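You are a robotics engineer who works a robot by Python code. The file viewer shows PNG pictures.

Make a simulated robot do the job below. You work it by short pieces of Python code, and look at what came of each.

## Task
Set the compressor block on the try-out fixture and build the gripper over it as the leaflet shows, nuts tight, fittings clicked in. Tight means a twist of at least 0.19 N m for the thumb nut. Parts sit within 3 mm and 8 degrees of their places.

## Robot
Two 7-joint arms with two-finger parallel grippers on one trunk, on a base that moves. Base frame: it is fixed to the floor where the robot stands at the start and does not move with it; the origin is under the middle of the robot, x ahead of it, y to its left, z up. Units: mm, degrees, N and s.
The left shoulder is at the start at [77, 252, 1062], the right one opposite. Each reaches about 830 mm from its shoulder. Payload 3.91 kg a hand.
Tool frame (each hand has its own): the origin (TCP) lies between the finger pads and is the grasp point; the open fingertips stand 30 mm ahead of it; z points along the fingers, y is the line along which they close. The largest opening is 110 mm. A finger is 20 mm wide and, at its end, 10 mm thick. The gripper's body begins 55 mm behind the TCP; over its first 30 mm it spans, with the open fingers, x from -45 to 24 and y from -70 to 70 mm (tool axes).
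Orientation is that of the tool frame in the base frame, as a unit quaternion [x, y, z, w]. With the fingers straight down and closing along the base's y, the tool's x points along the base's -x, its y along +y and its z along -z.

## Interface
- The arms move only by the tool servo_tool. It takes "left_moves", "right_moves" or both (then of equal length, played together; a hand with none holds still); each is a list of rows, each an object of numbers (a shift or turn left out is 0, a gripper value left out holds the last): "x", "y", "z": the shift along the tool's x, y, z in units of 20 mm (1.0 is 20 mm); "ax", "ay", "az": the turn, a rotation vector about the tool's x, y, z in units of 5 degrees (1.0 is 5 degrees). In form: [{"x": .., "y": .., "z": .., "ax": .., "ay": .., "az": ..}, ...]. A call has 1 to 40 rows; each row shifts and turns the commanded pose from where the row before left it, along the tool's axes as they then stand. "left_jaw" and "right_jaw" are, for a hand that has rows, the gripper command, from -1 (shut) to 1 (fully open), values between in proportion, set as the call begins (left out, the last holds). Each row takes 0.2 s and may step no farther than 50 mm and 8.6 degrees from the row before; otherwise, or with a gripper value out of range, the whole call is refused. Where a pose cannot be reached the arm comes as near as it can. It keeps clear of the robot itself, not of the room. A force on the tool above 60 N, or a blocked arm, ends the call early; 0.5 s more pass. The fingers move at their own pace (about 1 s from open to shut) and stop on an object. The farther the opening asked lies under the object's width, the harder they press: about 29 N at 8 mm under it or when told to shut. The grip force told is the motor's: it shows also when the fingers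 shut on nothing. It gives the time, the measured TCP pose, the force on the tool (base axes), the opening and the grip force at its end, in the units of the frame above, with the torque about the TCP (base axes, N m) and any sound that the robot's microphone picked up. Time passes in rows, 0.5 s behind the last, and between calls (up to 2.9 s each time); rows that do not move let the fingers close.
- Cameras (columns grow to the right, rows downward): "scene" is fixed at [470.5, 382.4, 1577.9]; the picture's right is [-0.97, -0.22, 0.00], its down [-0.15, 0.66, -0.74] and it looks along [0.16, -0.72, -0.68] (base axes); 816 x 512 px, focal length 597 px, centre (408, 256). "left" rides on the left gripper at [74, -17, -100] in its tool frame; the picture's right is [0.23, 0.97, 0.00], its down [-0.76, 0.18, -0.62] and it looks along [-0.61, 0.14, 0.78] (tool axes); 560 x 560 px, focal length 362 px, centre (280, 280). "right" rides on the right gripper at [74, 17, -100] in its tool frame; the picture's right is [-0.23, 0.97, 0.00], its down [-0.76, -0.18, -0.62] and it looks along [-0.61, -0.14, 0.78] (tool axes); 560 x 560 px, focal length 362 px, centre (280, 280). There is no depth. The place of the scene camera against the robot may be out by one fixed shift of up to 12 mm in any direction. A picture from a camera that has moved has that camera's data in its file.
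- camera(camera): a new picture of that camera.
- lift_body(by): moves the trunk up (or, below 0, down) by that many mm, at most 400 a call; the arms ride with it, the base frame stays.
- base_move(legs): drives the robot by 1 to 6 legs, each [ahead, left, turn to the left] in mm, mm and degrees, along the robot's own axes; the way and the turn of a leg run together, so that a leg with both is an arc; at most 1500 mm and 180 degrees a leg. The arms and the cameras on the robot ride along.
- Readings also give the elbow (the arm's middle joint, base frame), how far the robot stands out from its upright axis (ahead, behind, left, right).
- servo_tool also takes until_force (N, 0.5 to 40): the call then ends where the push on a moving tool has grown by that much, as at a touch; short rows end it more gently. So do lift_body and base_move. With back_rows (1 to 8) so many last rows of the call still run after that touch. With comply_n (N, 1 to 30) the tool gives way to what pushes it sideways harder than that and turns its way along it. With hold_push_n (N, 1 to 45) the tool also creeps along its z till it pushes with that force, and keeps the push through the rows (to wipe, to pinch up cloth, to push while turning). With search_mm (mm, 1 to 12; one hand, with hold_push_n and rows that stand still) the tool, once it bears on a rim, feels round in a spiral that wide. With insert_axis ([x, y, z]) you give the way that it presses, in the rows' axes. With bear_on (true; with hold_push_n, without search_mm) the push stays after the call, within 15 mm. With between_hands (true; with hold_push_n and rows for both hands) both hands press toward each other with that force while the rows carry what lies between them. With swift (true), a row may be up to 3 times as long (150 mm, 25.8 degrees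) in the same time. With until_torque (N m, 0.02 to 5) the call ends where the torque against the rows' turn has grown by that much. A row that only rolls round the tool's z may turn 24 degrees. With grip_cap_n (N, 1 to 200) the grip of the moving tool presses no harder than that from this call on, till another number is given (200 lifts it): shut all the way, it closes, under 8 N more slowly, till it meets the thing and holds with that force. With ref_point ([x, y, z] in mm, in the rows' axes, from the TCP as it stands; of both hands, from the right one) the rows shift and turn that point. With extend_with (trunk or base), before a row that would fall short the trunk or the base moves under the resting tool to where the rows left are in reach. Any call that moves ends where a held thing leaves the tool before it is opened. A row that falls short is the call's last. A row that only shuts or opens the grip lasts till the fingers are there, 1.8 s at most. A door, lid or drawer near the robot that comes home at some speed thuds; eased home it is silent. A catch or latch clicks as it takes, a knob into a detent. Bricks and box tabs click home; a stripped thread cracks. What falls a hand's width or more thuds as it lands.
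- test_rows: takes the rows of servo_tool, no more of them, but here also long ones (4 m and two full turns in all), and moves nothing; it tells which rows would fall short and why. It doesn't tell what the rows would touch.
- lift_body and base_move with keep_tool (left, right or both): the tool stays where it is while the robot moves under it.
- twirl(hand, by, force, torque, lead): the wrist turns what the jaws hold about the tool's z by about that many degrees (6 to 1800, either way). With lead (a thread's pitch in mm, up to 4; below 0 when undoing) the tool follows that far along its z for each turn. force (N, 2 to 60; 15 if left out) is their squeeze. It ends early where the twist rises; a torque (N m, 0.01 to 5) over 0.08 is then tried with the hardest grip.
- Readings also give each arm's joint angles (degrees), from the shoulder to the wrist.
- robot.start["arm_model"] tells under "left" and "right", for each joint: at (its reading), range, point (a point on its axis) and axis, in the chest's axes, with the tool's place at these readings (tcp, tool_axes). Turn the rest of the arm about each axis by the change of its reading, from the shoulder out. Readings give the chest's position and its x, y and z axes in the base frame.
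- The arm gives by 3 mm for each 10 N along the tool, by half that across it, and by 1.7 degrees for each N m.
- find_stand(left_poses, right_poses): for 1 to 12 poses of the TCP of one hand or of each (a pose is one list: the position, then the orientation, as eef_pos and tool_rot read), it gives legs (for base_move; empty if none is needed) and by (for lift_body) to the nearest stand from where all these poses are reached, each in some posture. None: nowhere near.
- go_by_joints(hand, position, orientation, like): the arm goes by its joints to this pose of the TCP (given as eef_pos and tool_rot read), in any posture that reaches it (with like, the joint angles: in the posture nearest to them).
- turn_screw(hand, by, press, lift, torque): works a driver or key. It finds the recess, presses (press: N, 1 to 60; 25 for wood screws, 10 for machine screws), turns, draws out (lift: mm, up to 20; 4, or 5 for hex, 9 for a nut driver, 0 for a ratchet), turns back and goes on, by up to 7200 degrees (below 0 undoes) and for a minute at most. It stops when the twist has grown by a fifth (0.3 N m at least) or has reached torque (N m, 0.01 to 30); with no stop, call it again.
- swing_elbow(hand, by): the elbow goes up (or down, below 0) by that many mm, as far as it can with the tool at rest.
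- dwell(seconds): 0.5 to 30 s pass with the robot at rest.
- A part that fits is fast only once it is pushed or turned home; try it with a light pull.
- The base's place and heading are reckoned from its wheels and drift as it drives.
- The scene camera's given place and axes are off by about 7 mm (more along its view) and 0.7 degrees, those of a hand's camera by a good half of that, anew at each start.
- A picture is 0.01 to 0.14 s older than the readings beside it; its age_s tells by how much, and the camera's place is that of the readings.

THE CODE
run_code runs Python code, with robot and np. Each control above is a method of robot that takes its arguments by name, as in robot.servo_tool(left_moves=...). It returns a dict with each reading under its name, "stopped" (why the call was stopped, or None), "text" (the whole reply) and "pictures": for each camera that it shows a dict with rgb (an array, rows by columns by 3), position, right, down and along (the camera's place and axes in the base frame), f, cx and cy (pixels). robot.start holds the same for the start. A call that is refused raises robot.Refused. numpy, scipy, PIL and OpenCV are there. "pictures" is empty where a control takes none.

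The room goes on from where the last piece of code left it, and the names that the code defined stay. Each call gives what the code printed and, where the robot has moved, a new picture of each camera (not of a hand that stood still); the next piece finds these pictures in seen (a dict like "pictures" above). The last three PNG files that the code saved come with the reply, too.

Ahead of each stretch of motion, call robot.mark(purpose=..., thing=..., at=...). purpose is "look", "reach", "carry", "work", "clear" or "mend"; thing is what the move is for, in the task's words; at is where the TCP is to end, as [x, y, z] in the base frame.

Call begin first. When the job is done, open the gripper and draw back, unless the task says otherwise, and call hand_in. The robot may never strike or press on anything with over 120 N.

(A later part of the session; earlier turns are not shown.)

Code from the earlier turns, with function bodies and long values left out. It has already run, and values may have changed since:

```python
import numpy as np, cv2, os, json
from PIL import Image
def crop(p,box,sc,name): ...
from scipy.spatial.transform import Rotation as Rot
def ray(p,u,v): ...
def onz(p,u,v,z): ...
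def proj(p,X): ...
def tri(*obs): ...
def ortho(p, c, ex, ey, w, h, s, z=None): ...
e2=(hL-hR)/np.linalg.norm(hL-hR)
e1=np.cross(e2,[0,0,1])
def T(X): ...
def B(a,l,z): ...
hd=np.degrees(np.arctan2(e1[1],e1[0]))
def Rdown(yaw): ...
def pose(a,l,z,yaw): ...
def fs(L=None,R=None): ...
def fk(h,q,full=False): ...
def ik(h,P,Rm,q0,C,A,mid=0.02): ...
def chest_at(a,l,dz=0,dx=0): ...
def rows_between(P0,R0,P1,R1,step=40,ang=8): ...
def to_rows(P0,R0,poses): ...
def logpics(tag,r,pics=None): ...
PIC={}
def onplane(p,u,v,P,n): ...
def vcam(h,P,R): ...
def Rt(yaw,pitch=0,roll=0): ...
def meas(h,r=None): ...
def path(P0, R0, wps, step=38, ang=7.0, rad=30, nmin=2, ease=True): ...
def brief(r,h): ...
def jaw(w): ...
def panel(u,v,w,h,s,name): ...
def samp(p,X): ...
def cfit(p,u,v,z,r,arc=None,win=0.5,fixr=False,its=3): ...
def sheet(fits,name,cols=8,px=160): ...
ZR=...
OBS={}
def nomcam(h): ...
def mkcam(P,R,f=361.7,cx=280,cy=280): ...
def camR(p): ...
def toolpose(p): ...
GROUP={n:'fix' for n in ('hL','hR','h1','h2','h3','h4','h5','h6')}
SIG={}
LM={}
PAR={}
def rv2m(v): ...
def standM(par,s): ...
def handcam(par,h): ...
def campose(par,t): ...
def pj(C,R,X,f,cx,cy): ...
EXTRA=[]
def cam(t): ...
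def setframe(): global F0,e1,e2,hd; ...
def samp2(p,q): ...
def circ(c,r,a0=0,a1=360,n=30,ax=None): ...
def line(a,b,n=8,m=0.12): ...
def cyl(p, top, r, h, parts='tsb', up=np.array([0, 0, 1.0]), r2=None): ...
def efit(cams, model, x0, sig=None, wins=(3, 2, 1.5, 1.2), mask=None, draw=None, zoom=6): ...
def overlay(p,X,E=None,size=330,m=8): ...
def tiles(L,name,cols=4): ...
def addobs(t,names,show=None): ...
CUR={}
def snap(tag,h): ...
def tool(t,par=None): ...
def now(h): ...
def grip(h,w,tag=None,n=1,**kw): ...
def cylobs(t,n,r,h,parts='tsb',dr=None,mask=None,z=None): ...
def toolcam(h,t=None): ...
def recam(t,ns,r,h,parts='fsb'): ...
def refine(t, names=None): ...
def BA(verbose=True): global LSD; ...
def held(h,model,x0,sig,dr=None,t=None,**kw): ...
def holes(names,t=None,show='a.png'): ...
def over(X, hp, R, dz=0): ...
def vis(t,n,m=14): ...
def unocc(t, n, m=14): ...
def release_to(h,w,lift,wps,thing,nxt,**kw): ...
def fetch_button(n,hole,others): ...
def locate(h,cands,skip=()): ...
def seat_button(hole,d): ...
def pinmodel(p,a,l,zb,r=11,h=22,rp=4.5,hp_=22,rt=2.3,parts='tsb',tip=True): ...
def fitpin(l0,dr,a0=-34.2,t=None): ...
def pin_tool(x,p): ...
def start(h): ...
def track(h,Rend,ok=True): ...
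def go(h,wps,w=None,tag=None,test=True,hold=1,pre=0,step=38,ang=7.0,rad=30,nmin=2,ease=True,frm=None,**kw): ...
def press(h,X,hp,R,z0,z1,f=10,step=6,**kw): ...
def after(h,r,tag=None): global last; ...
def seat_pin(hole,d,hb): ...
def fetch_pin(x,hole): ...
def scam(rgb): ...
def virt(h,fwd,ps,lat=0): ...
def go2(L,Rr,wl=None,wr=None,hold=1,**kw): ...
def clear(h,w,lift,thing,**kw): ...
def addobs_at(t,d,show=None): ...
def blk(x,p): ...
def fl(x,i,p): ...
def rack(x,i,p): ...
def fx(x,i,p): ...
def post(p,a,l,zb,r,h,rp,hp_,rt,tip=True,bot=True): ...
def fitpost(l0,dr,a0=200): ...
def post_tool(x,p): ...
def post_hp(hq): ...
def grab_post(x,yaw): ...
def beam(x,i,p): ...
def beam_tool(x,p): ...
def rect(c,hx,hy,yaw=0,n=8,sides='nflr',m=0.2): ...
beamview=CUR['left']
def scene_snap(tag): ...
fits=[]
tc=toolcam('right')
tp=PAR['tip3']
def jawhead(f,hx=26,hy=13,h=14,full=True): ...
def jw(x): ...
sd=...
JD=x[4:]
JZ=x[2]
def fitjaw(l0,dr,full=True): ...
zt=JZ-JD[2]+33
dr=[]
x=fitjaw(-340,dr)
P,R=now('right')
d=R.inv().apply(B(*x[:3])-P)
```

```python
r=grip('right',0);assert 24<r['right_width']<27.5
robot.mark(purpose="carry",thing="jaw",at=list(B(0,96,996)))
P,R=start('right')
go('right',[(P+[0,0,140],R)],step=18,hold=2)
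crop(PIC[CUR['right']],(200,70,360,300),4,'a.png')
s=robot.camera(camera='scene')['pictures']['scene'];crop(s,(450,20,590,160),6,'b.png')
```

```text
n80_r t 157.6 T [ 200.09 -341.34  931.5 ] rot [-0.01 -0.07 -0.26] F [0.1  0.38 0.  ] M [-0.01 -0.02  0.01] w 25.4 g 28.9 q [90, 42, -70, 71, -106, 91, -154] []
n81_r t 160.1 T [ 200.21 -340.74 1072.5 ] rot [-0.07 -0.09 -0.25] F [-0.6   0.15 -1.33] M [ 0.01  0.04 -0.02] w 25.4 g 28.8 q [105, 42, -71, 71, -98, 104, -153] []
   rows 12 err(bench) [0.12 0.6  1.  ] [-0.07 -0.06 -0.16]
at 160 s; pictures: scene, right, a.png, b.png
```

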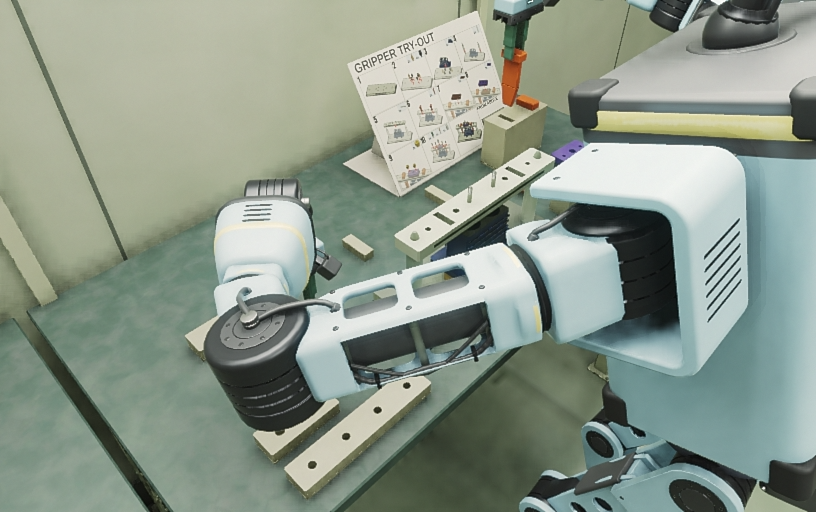

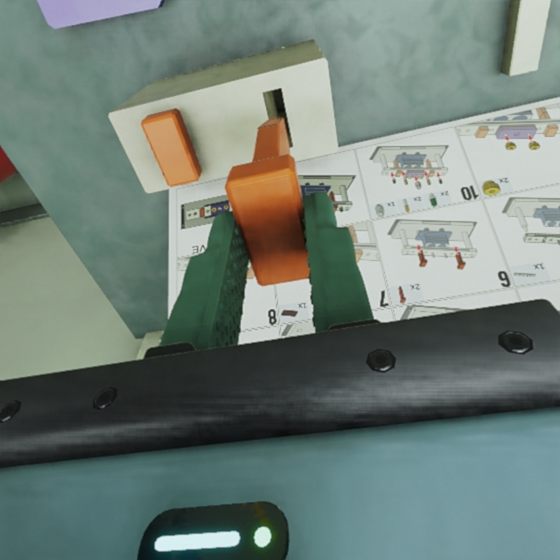

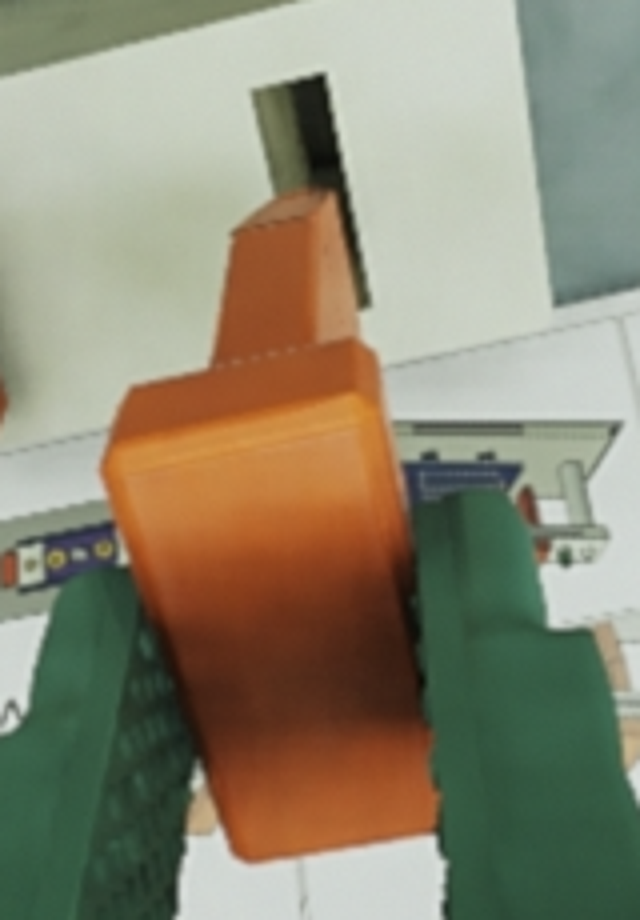

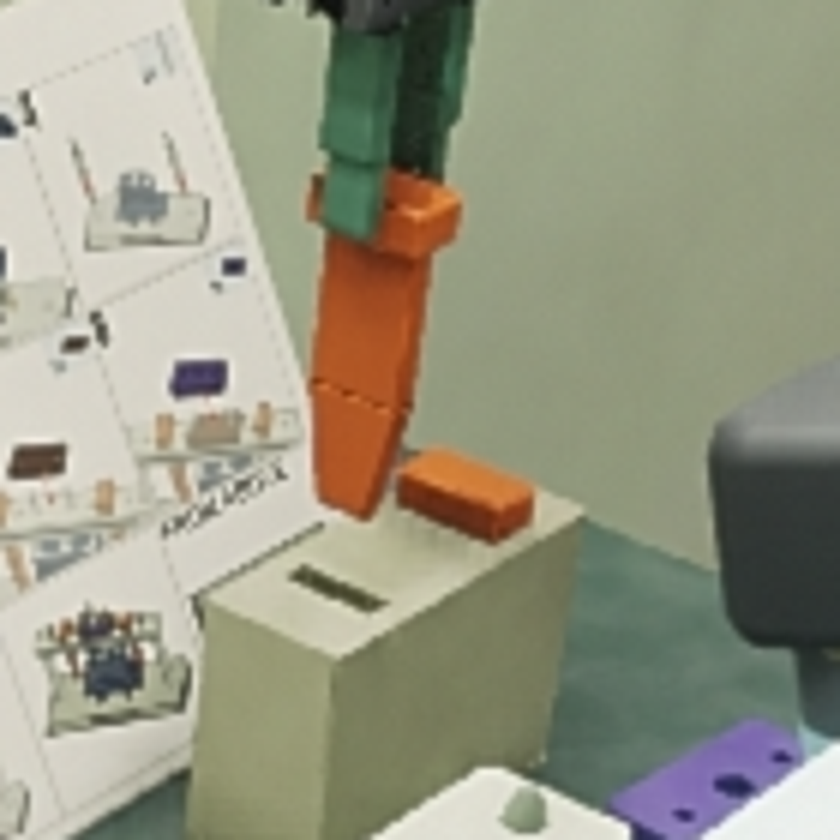

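```python
def totool(c,P,R):
    q=dict(c);Ri=R.inv();q.update(position=Ri.apply(c['position']-P),right=Ri.apply(c['right']),down=Ri.apply(c['down']),along=Ri.apply(c['along']));return q
P,R=now('right');qs=totool(scam(s['rgb']),P,R);tc=toolcam('right',CUR['right'])
def jt(x):
    Rb=Rot.from_euler('zyx',x[3:6],degrees=True);o=np.array(x[:3]);return lambda a,b,c_:o+Rb.apply([-a,b,-c_])
def blade(x,i,p):
    f=jt(x);bx,by,L1,L,tx,ty=x[6:12];h=JD[2];z1=-h-L1;z2=-h-L
    if i==0:
        m=jawhead(f,*JD,full=False)+[line(f(-bx,-by,-h-25),f(-bx,-by,z1),6),line(f(-bx,by,-h-25),f(-bx,by,z1),6),line(f(-bx,-by,z1),f(-bx,by,z1),6),line(f(-bx,-by,z1),f(-tx,-ty,z2),6),line(f(-tx,-ty,z2),f(-tx,ty,z2),4)]
    else:
        o=np.array([x[12],x[13],x[14]]);g=lambda *v:f(*v)+o
        m=[line(g(bx,by,-h-8),g(bx,by,z1),8),line(g(-bx,-by,-h-8),g(-bx,-by,z1),8),line(g(bx,by,z1),g(-bx,by,z1),8),line(g(bx,by,z1),g(tx,ty,z2),8),line(g(-bx,-by,z1),g(-tx,-ty,z2),8),line(g(tx,ty,z2),g(-tx,ty,z2),6),line(g(-26,13,-h),g(-13,13,-h),4),line(g(-26,-13,-h),g(-26,13,-h),6)]
    return m
dr=[];xj,sd=efit([tc,qs],blade,[d[0],0,d[2],0,0,0,19.5,5.5,58,108,11,3.5,0,0,0],sig=[2,1,.3,1,2,2,2,2,10,10,4,2,.7,.7,.7],draw=dr,wins=(4,3,2,1.5,1.2));print(xj,sd)
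Image.fromarray(np.hstack([overlay(c_,np.vstack([a for a,b in blade(xj,i,c_)]),size=700) for i,c_ in enumerate((tc,qs))])).save('a.png')
```

```text
[ -1.13  -0.5   20.08   0.85   2.35  -0.58  19.21   5.78  60.52 101.73   6.47  12.69  -0.6    0.21  -0.17] [0.11 0.11 0.21 0.33 0.17 0.09 0.19 0.05 0.45 0.78 0.29 1.03 0.45 0.64 0.44]
at 160 s; pictures: a.png
```

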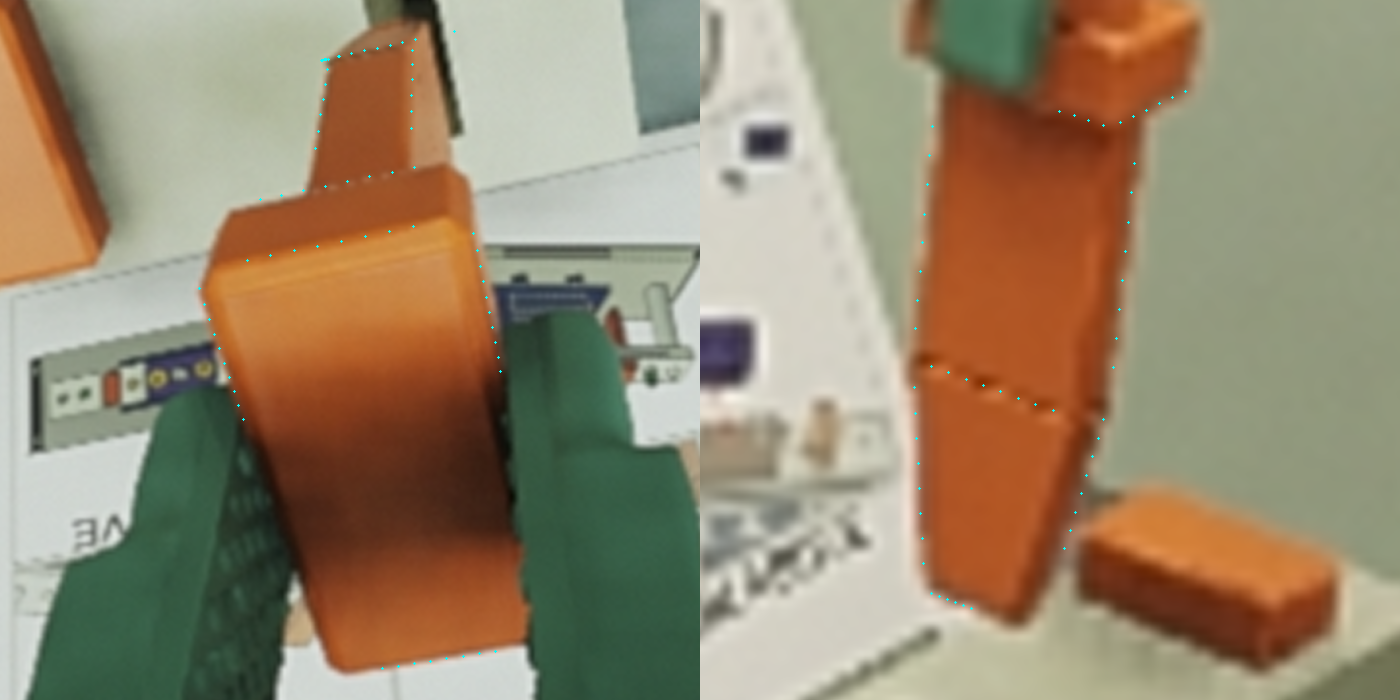

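```python
dr=[];xj,sd=efit([tc,qs],blade,[-0.6,0,d[2]+.3,0,0,0,19.5,5.6,60,108,10,5,0,0,0],sig=[2,1,.3,1,2,2,.5,.3,10,10,2,.3,.7,.7,.7],draw=dr,wins=(3,2,1.5,1.2));print(xj,sd)
Image.fromarray(np.hstack([overlay(c_,np.vstack([a for a,b in blade(xj,i,c_)]),size=700) for i,c_ in enumerate((tc,qs))])).save('a.png')
f=jt(xj);print('tip',f(0,0,-JD[2]-xj[9]),'mid',f(0,0,-JD[2]-xj[8]),'under head',f(0,0,-JD[2]))
```

```text
[ -1.2   -0.55  20.21   0.97   2.2   -0.57  19.4    5.77  60.65 105.85   8.17   6.1   -0.39   0.11  -0.29] [0.12 0.12 0.22 0.36 0.16 0.09 0.18 0.05 0.46 0.59 0.34 0.46 0.41 0.6  0.44]
tip [  3.45   0.66 141.4 ] mid [ 1.72  0.21 96.23] under head [-0.61 -0.4  35.63]
at 160 s; pictures: a.png
```

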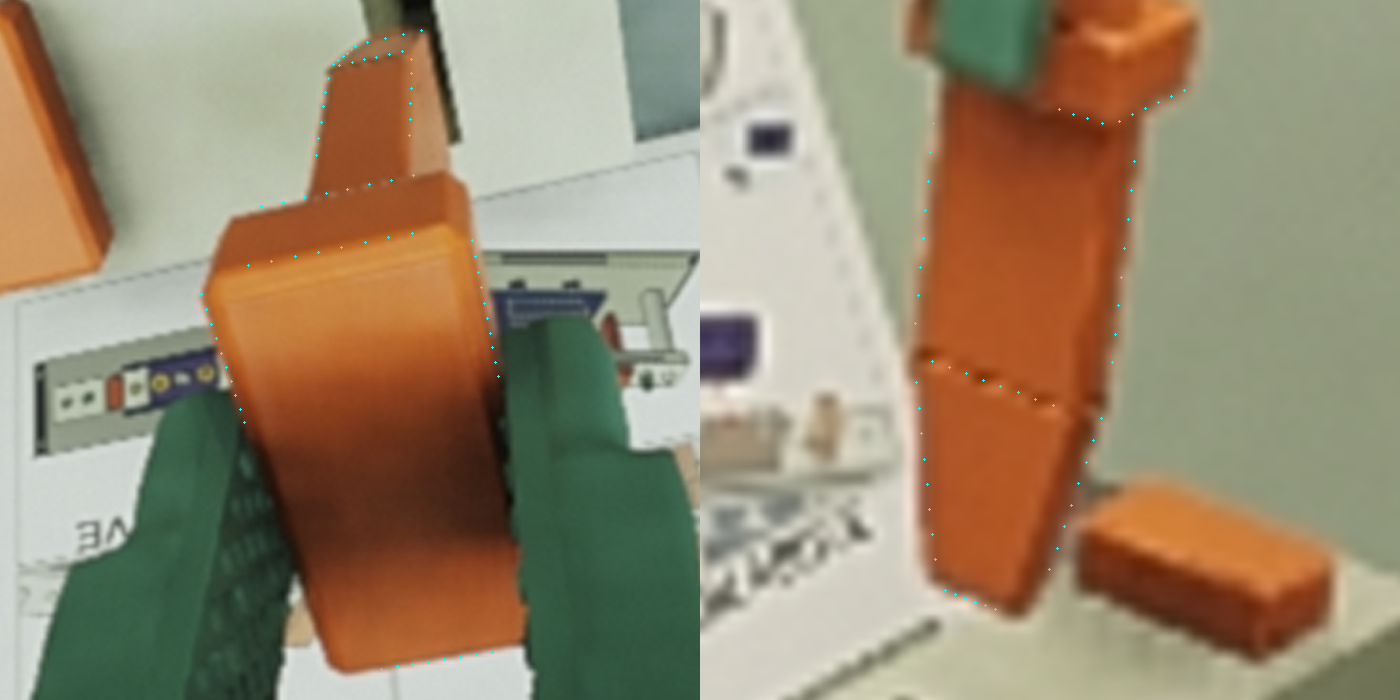

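```python
def blade(x,i,p):
    f=jt(x);bx,by,L1,L,tx,ty=x[6:12];h=JD[2];z1=-h-L1;z2=-h-L
    if i==0:
        m=jawhead(f,*JD,full=False)+[line(f(-bx,-by,-h-25),f(-bx,-by,z1),10),line(f(-bx,by,-h-25),f(-bx,by,z1),10),line(f(-bx,-by,z1),f(-bx,by,z1),6),line(f(-bx,-by,z1),f(-tx,-ty,z2),6),line(f(-tx,-ty,z2),f(-tx,ty,z2),4,.25),line(f(-tx,ty,z2),f(tx,ty,z2),6)]
    else:
        o=np.array([x[12],x[13],x[14]]);g=lambda *v:f(*v)+o
        m=[line(g(bx,by,-h-8),g(bx,by,z1),20),line(g(-bx,-by,-h-8),g(-bx,-by,z1),20),line(g(bx,by,z1),g(tx,ty,z2),12),line(g(-bx,-by,z1),g(-tx,-ty,z2),12),line(g(tx,ty,z2),g(-tx,ty,z2),8,.2),line(g(-26,13,-h),g(-13,13,-h),4),line(g(-26,-13,-h),g(-26,13,-h),6)]
    return m
xj,sd=efit([tc,qs],blade,[-0.6,0,d[2]+.5,0,0,0,19.5,5.7,58,108,10,4.8,0,0,0],sig=[2,1,.3,1,2,2,.5,.3,10,10,2,1,1,1,1],wins=(1.5,1.5,1.2,1.2));print(xj,sd)
Image.fromarray(np.hstack([overlay(c_,np.vstack([a for a,b in blade(xj,i,c_)]),size=700) for i,c_ in enumerate((tc,qs))])).save('a.png')
f=jt(xj);print('tip',f(0,0,-JD[2]-xj[9]),'mid',f(0,0,-JD[2]-xj[8]),'under head',f(0,0,-JD[2]))
```

```text
[ -0.98  -0.5   19.1    1.2    0.79   0.1   19.06   5.9   68.73 107.08   8.34   6.85   0.2   -0.18  -0.  ] [0.12 0.11 0.29 0.31 0.17 0.09 0.16 0.05 1.02 0.47 0.33 0.2  0.53 0.8  0.51]
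tip [  0.71  -0.72 141.61] mid [  0.18  -0.66 103.26] under head [-0.77 -0.53 34.54]
at 160 s; pictures: a.png
```

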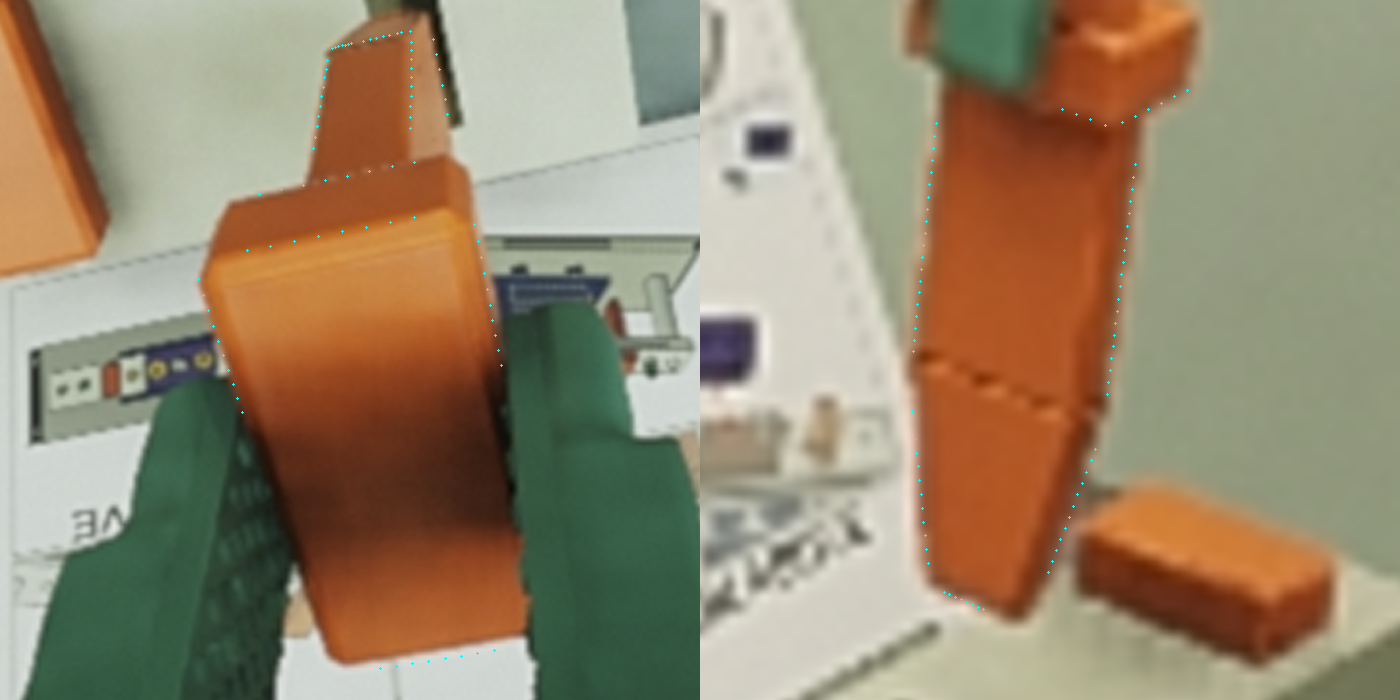

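```python
for n,a,b in(('mid+',(280.5,121.8),(515.8,88.3)),('mid-',(258,128.3),(518.3,87.2)),('tip+',(283.3,117.3),(510.3,106.5)),('tip-',(268.8,119.5),(512.5,105.3)),('head+',(289.5,154.8),(519,63.3))):
    print(n,tri((tc,*a),(qs,*b)))
print(onplane(qs,501.7,83.7,np.array([0,5.5,0]),np.array([0,1,0])),onplane(qs,515.8,88.3,np.array([0,5.5,0]),np.array([0,1,0])),onplane(qs,503.3,103.3,np.array([0,4,0]),np.array([0,1,0])),onplane(qs,510.3,106.5,np.array([0,4,0]),np.array([0,1,0])))
print([onplane(tc,*uv,np.array([19.3,0,0]),np.array([1,0,0])) for uv in((252.8,161.5),(278.8,156.3),(258,128.3),(280.5,121.8))])
o=ortho(qs,[0,5.5,85],[1,0,0],[0,0,1],80,140,7).copy()
for a in(-20,-10,0,10,20):cv2.line(o,(280+7*a,0),(280+7*a,980),(0,255,255),1)
Image.fromarray(o).save('a.png');crop(tc,(245,105,300,165),14,'b.png')
```

```text
mid+ (array([21.27,  6.97, 94.03]), [0.42365990349541155, 0.42365990349538446])
mid- (array([19.72, -5.3 , 96.46]), [0.8519962371653713, 0.8519962371653613])
tip+ (array([ 11.77,   5.96, 141.03]), [0.17964282692016875, 0.17964282692019354])
tip- (array([ 11.82,  -3.12, 141.71]), [0.42198601453225226, 0.4219860145322055])
head+ (array([24.11, 11.51, 35.31]), [0.49370849631288777, 0.493708496312848])
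[-18.27   5.5   97.29] [19.8   5.5  94.92] [ -8.98   4.   141.69] [ 10.67   4.   142.25]
[array([19.3 , -5.88, 52.28]), array([19.3 ,  5.73, 51.43]), array([ 19.3 ,  -6.26, 100.97]), array([ 19.3 ,   6.19, 103.03])]
at 160 s; pictures: a.png, b.png
```

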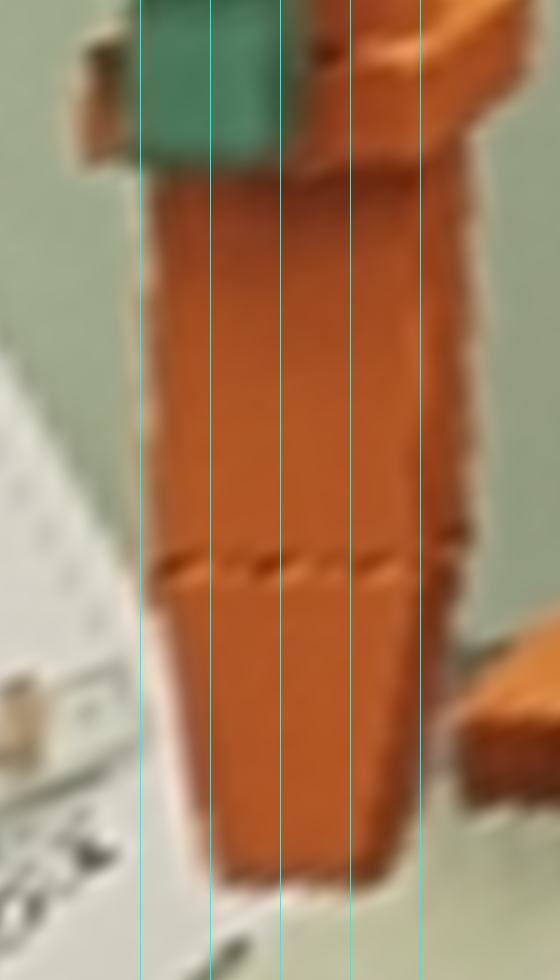

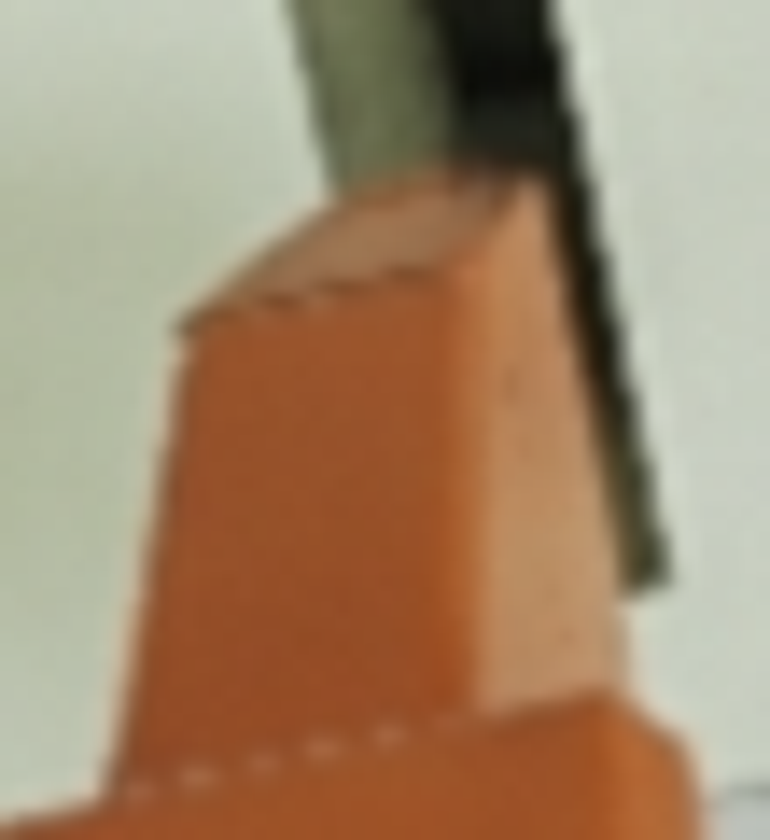

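```python
Rb=Rot.from_euler('zyx',[0.4,0.7,-0.4],degrees=True);hp=np.array([0,-0.1,34.5]);Rk=Rt(0)*Rb.inv()
def slot(s_): return (LM['cL1']+LM['cR1'])/2+(LM['cL2']-LM['cR2'])/268*96*s_
X=slot(1)
go('right',[(B(110,-150,1122),Rk),(over(X,hp,Rk,126)+e1*45-e2*30,Rk),(over(X,hp,Rk,118),Rk)],rad=50,hold=3)
t=CUR['right'];c=cam(t);print({n:proj(c,LM[n]).round(0).tolist() for n in('cL2','cL1','cR1','cR2')})
crop(c,(190,70,370,200),6,'a.png')
s=robot.camera(camera='scene')['pictures']['scene'];crop(s,(385,110,525,250),6,'b.png')
```

```text
n82_r t 163.8 T [   1.57   96.5  1112.86] rot [ 0.12 -0.46 -0.17] F [-0.35  0.19 -1.83] M [ 0.03 -0.03 -0.02] w 25.4 g 29.2 q [118, -2, -82, 89, -82, 98, -88] []
   rows 18 err(bench) [ 1.7   0.81 -1.59] [-0.28  0.24  0.23]
{'cL2': [333.0, 117.0], 'cL1': [234.0, 140.0], 'cR1': [63.0, 180.0], 'cR2': [-16.0, 198.0]}
at 164 s; pictures: scene, right, a.png, b.png
```

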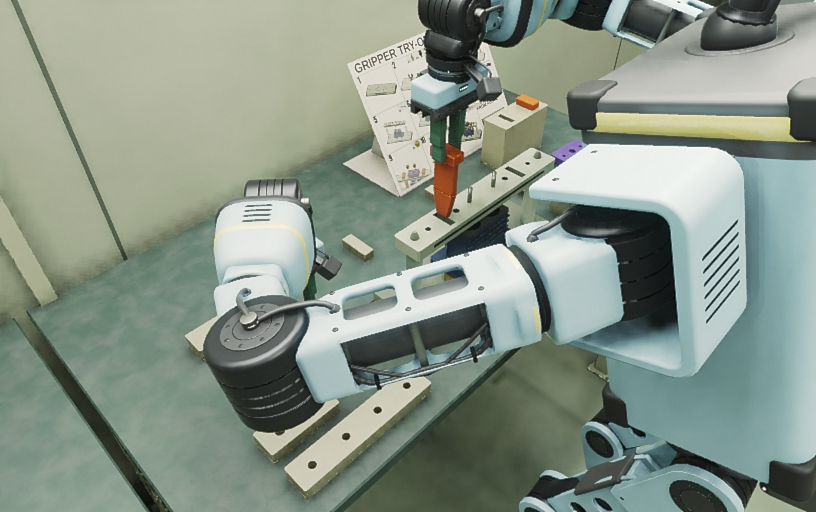

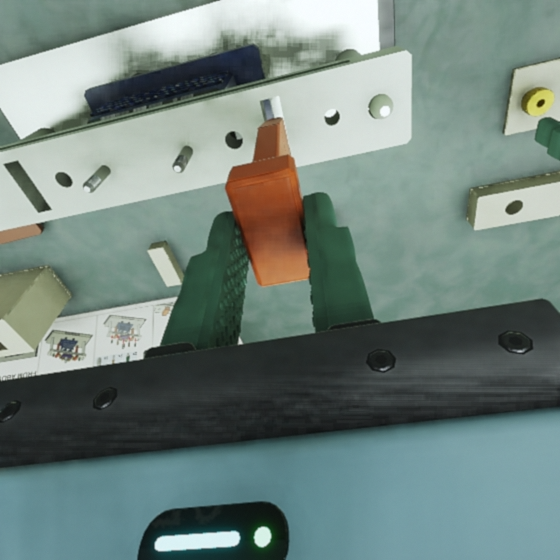

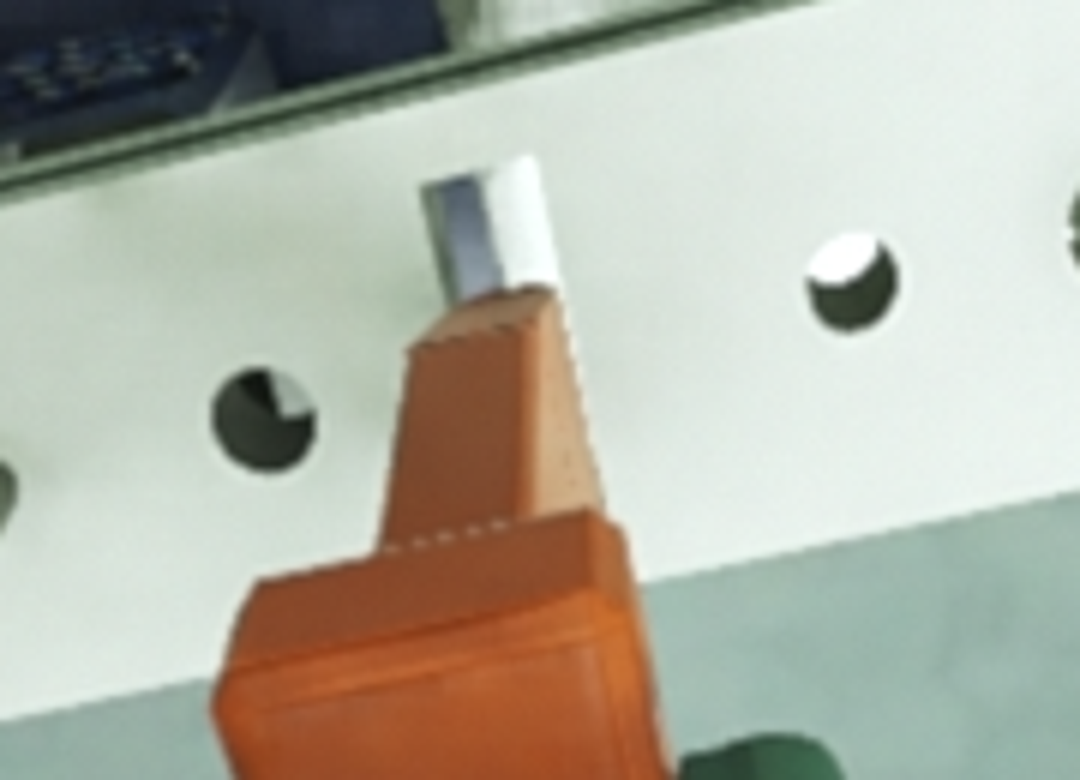

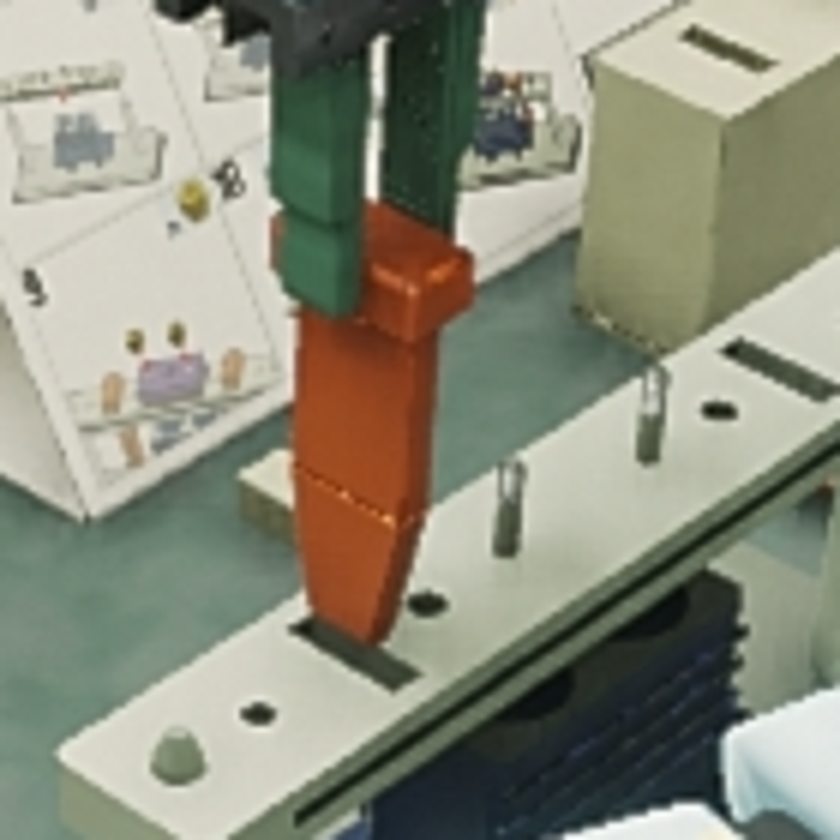

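```python
t=CUR['right'];fits=[];addobs(t,['cL1','cR1','nL'],fits);c=cam(t);f=cfit(c,332,117,962,4.8,arc=(-60,120),fixr=True,win=.3);OBS[(t,'cL2')]=f['uv'];SIG[(t,'cL2')]=0.4;fits.append(('cL2',c,f));sheet(fits,'a.png',cols=4)
BA();setframe();X=slot(1);P,R=now('right');print(T(X),'tip',T(P+R.apply(hp+Rb.apply([0,0,107]))),'head',T(P+R.apply(hp)))
r=press('right',X,hp,Rk,112,-4,f=10,step=7)
```

```text
cost 37.6 n 239
scene [14.93 -6.02 -3.59 -0.48 -0.14 -1.43] sd [1.2  0.91 1.81 0.08 0.06 0.05]
camleft [ 3.65 -3.97 -7.98  0.1   0.16 -0.1 ] sd [0.37 0.23 0.66 0.06 0.09 0.05]
camright [-0.89  2.76 -2.78  0.48  0.03 -0.13] sd [0.32 0.23 0.7  0.05 0.08 0.06]
tip3 [ 0.36 -0.67  1.  ] sd [0.09 0.7  0.16]
st0 [-7.52 -7.05 -0.89] sd [0.64 0.63 0.09]
st2 [-0.13 -0.39  0.55] sd [0.68 0.79 0.15]
st3 [0.55 2.09 0.36] sd [0.3  0.33 0.05]
{'a1_l': 0.02, 'bm_s': 0.11, 'n12_l': 0.03, 'n18_l': 0.04, 'n2_l': 0.03, 'n30_l': 0.02, 'n40_l': 0.05, 'n41_r': 0.05, 'n42_l': 0.02, 'n43_r': 0.03, 'n48_r': 0.03, 'n49_l': 0.03, 'n59_l': 0.07, 'n65_l': 0.03, 'n69_l': 0.01, 'n6_l': 0.06, 'n76_l': 0.02, 'n77_l': 0.01, 'n82_r': 0.06, 's0_r': 0.05, 's0_s': 0.07, 's1_r': 0.05, 's2_l': 0.08, 's2_r': 0.08, 'left': 0.34, 'right': 0.39}
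bad []
[  0.52  95.17 961.53] tip [  0.97  96.82 971.77] head [   1.45   96.32 1078.77]
n83_r t 169.5 T [ -0.66  94.64 997.13] rot [ 0.37 -0.89 -0.17] F [1.88 2.06 0.6 ] M [ 0.11  0.03 -0.01] w 25.4 g 28.9 q [108, -1, -91, 93, -92, 90, -86] ["stopped in row 18 (right hand): the force on the tool changed by as much as was asked; the commanded pose now lies on the row's line, as far along as the tool got"]
   held point off target [-0.65 -0.86  1.11]
at 169 s; pictures: scene, right, a.png
```

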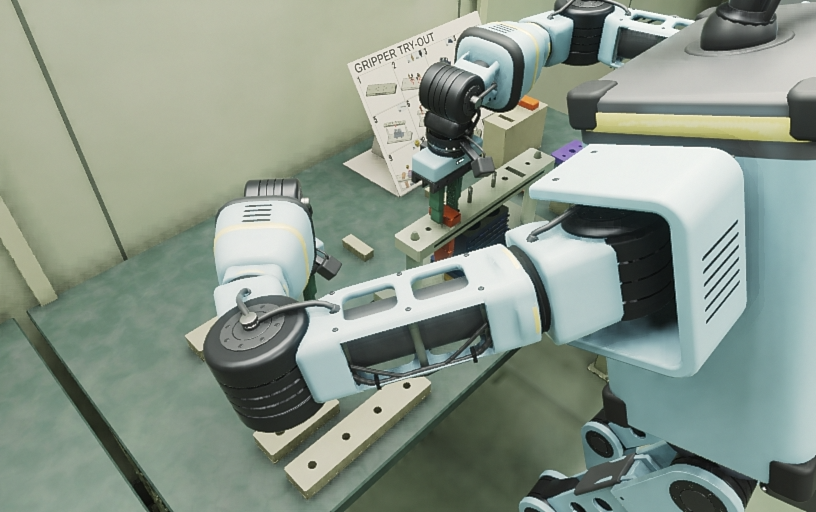

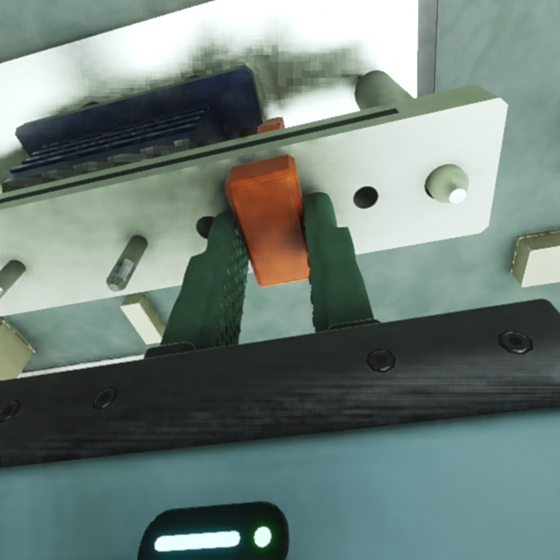

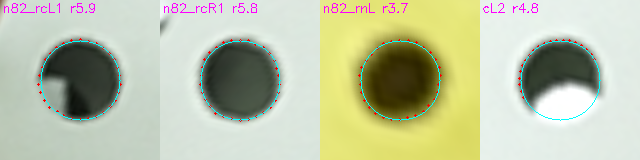

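```python
release_to('right',48,52,[(B(170,-370,1030),Rt(0)),(B(200,-420.4,968),Rt(0))],'jaw','jaw',rad=30,hold=2)
dr=[];x=fitjaw(-420.4,dr)
go('right',[(B(x[0],x[1],zt+18),Rt(0)),(B(x[0],x[1],zt),Rt(0))],step=14,rad=6,hold=2)
x=fitjaw(-420.4,dr);tiles(dr,'b.png');P,R=now('right');d2=R.inv().apply(B(*x[:3])-P);print(d2)
assert abs(d2[0])<2.5 and abs(d2[1])<2 and 15<d2[2]<21
r=grip('right',0);assert 24<r['right_width']<27.5
robot.mark(purpose="carry",thing="jaw",at=list(B(0,-96,996)))
P,R=start('right')
go('right',[(P+[0,0,140],R)],step=18,hold=1)
A=PIC['n81_r']['rgb'][100:300,210:330];Bq=PIC[CUR['right']]['rgb'][100:300,210:330]
Image.fromarray(np.hstack([A,Bq,np.dstack([A[...,0],Bq[...,0],Bq[...,0]])])).resize((1440,800),Image.BICUBIC).save('a.png')
```

```text
n84_r t 170.0 T [ -0.31  93.49 997.64] rot [ 0.38 -0.89 -0.2 ] F [0.8  0.45 0.59] M [-0.03 -0.01 -0.01] w 47.4 g 0.0 q [108, -1, -91, 93, -92, 89, -86] []
n85_r t 174.5 T [ 198.71 -420.9   967.6 ] rot [-0.03  0.08 -0.24] F [ 0.33 -0.11 -0.3 ] M [-0.02 -0.01 -0.01] w 47.4 g 0.0 q [104, 49, -88, 65, -92, 86, -164] []
   rows 21 err(bench) [-1.29 -0.5  -0.4 ] [-0.03  0.08 -0.24]
jaw [ 199.87 -420.51  915.77    0.13] [0.11 0.07 0.26 0.22]
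n86_r t 175.6 T [ 201.02 -419.8   930.62] rot [ 0.03  0.05 -0.23] F [ 0.13  0.2  -0.67] M [ 0.04 -0.   -0.01] w 47.4 g 0.1 q [101, 47, -89, 63, -93, 82, -164] []
   rows 5 err(bench) [1.15 0.71 0.39] [ 0.03  0.05 -0.23]
jaw [ 201.05 -420.87  912.62    0.11] [0.09 0.06 0.25 0.17]
[-0.04 -1.05 18.  ]
n87_r t 176.4 T [ 201.14 -419.59  930.35] rot [-0.03  0.07 -0.23] F [ 0.   -0.02  0.14] M [-0.03  0.01  0.  ] w 25.6 g 29.1 q [101, 47, -89, 63, -93, 82, -164] []
n88_r t 178.7 T [ 201.6  -419.59 1071.84] rot [-0.04  0.09 -0.3 ] F [ 0.47 -0.17 -0.8 ] M [ 0.01 -0.02 -0.02] w 25.6 g 29.2 q [113, 48, -85, 64, -91, 98, -164] []
   rows 11 err(bench) [ 0.45 -0.    1.49] [-0.05  0.08 -0.27]
at 179 s; pictures: scene, right, b.png, a.png
```

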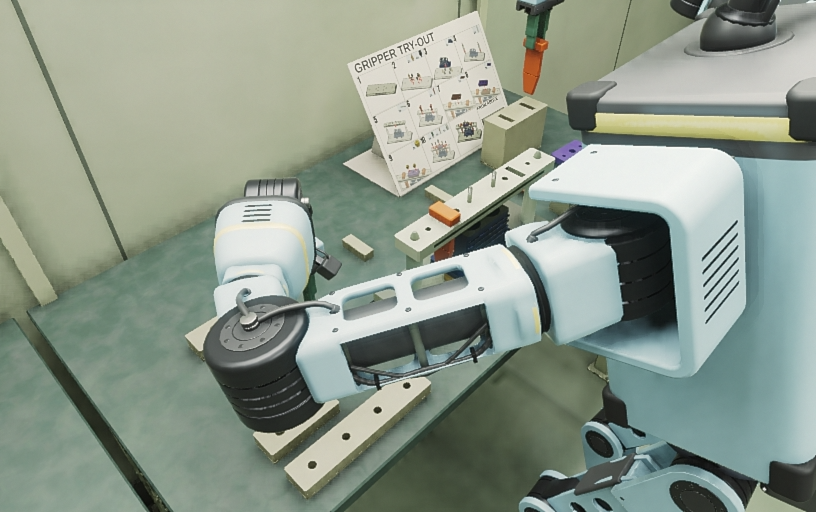

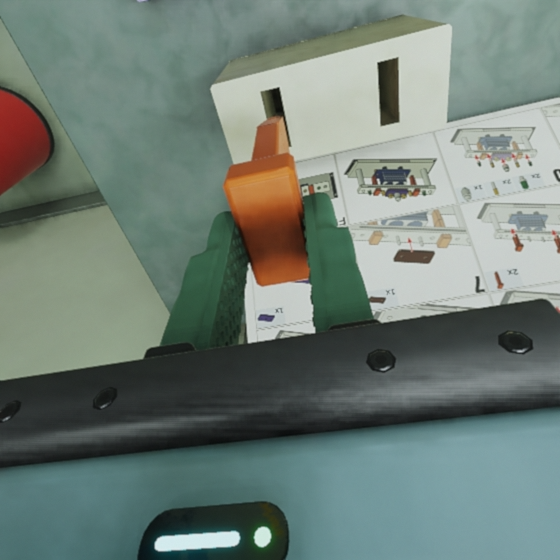

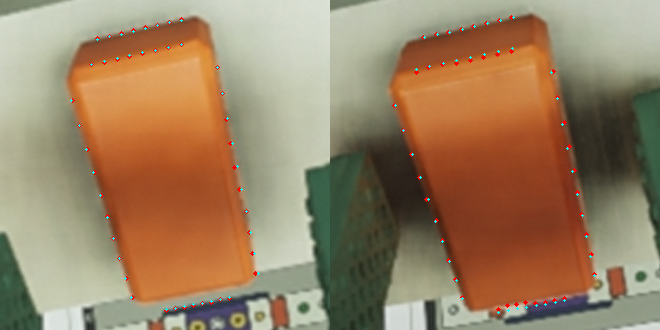

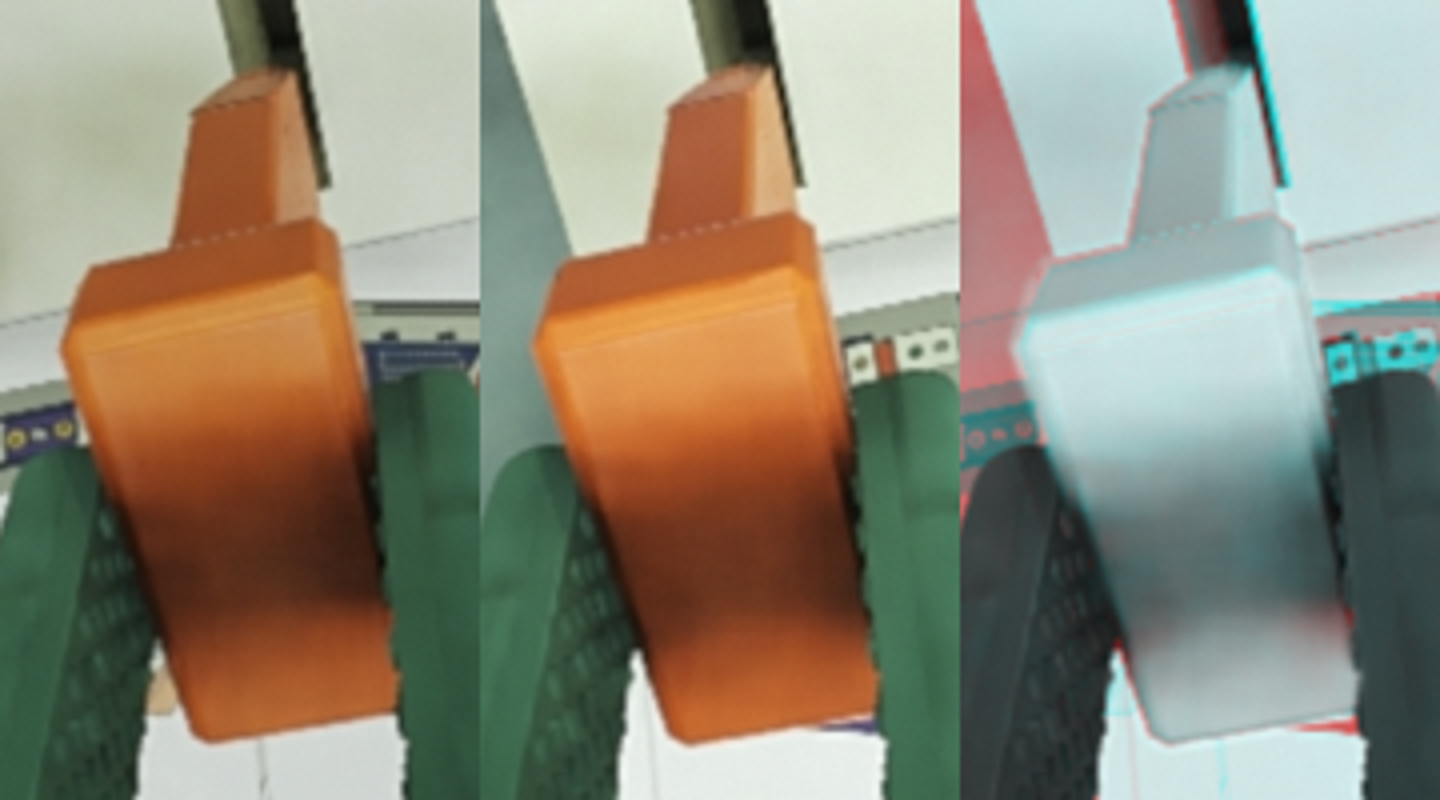

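```python
hp=np.array([0.3,-0.3,34.2]);X=slot(-1)
go('right',[(over(X,hp,Rk,128)+e1*55-e2*45,Rk),(over(X,hp,Rk,119),Rk)],rad=50,hold=3)
t=CUR['right'];c=cam(t);print({n:proj(c,LM[n]).round(0).tolist() for n in('cL2','cL1','cR1','cR2','gL','gR')})
fits=[];addobs(t,['cR2','cR1','cL1'],fits);sheet(fits,'a.png',cols=4);refine(t)
P,R=now('right');print(T(X),'tip',T(P+R.apply(hp+Rb.apply([0,0,107]))),'head',T(P+R.apply(hp)))
```

```text
n89_r t 182.0 T [  -0.1   -95.97 1112.27] rot [ 0.32 -0.5  -0.16] F [-0.33  0.16 -1.69] M [ 0.   -0.02  0.01] w 25.6 g 29.2 q [118, 31, -82, 116, -78, 98, -94] []
   rows 16 err(bench) [-0.2   0.32 -2.46] [-0.07  0.21  0.24]
{'cL2': [663.0, 43.0], 'cL1': [537.0, 72.0], 'cR1': [322.0, 122.0], 'cR2': [225.0, 144.0], 'gL': [153.0, 191.0], 'gR': [108.0, 203.0]}
refine n89_r [ 0.36 -0.35 -0.12 -0.03 -0.01  0.  ] res 0.1075 T [   0.38  -96.06 1112.15]
[  0.21 -96.83 961.53] tip [  0.06 -96.47 970.95] head [   0.4   -96.57 1077.95]
at 182 s; pictures: scene, right, a.png
```

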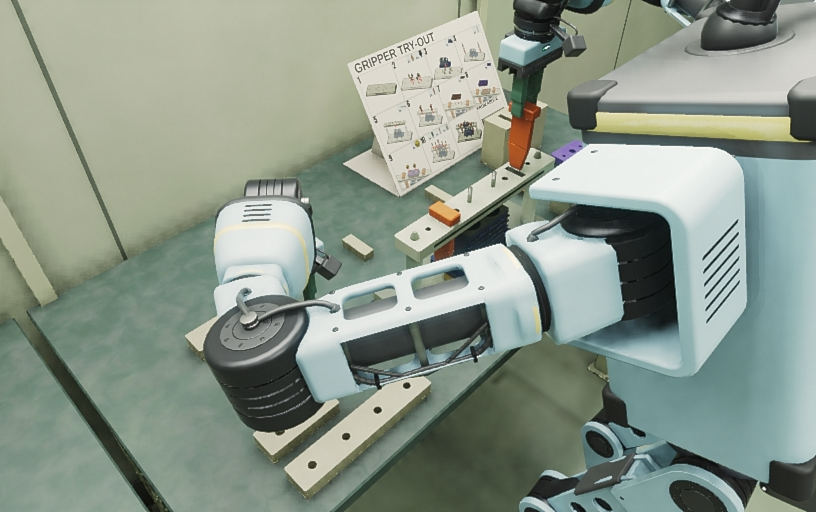

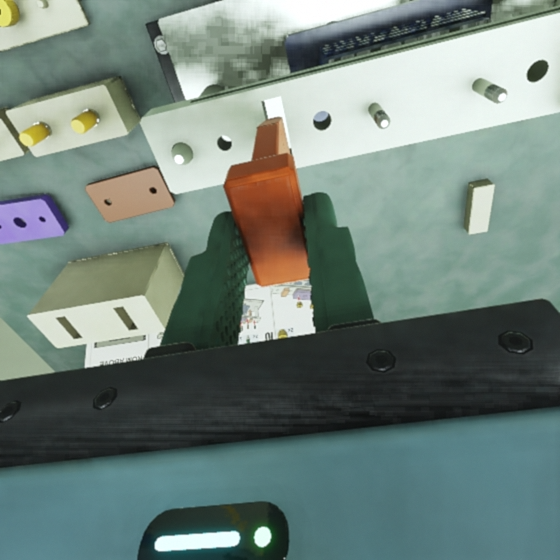

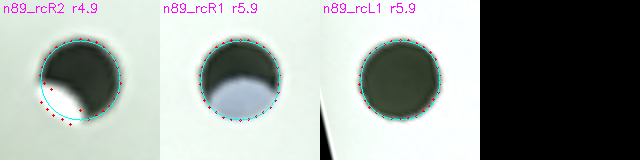

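```python
r=press('right',X,hp,Rk,111,-4,f=10,step=7)
dr=[];PL={}
for n,a,b,th,hx,hy in(('g','gL','gR',4,28,48),('m','mL','mR',12,28,48)):
    c0_=T((LM[a]+LM[b])/2);dd=T(LM[a])-T(LM[b]);yaw=np.degrees(np.arctan2(-dd[0],dd[1]));print(n,c0_,yaw,np.linalg.norm(dd))
    cs=[cam('n48_r'),cam('n41_r'),cam('s0_s')]+([cam('n59_l')] if n=='g' else [])
    def mod(x,i,p):
        m=rect(B(*c0_),x[0],x[1],yaw,n=10)
        if i==2: m+=rect(B(c0_[0],c0_[1],c0_[2]-x[2]),x[0],x[1],yaw,n=10,sides='nl')
        return m
    x,sd=efit(cs,mod,[hx,hy,th],draw=dr,wins=(3,2,1.5,1.2));print(x,sd);PL[n]=(c0_,yaw,x)
tiles(dr,'a.png');crop(PIC['s0_s'],(500,130,605,205),12,'b.png')
```

```text
n90_r t 187.7 T [  0.02 -95.84 995.91] rot [ 0.26 -0.49 -0.16] F [ 2.52 -0.02  1.6 ] M [ 0.03  0.06 -0.02] w 25.6 g 29.4 q [107, 32, -90, 119, -93, 90, -93] ["stopped in row 18 (right hand): the force on the tool changed by as much as was asked; the commanded pose now lies on the row's line, as far along as the tool got"]
   held point off target [-0.2   0.54  0.18]
g [  85.48 -311.15  795.72] 1.9649431064212979 63.80056339409606
[26.56 49.58  0.86] [0.05 0.05 0.22]
m [  85.8  -467.8   801.97] -3.7284887838604246 63.99539207923974
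[27.22 50.23  0.43] [0.04 0.05 0.22]
at 188 s; pictures: scene, right, a.png, b.png
```

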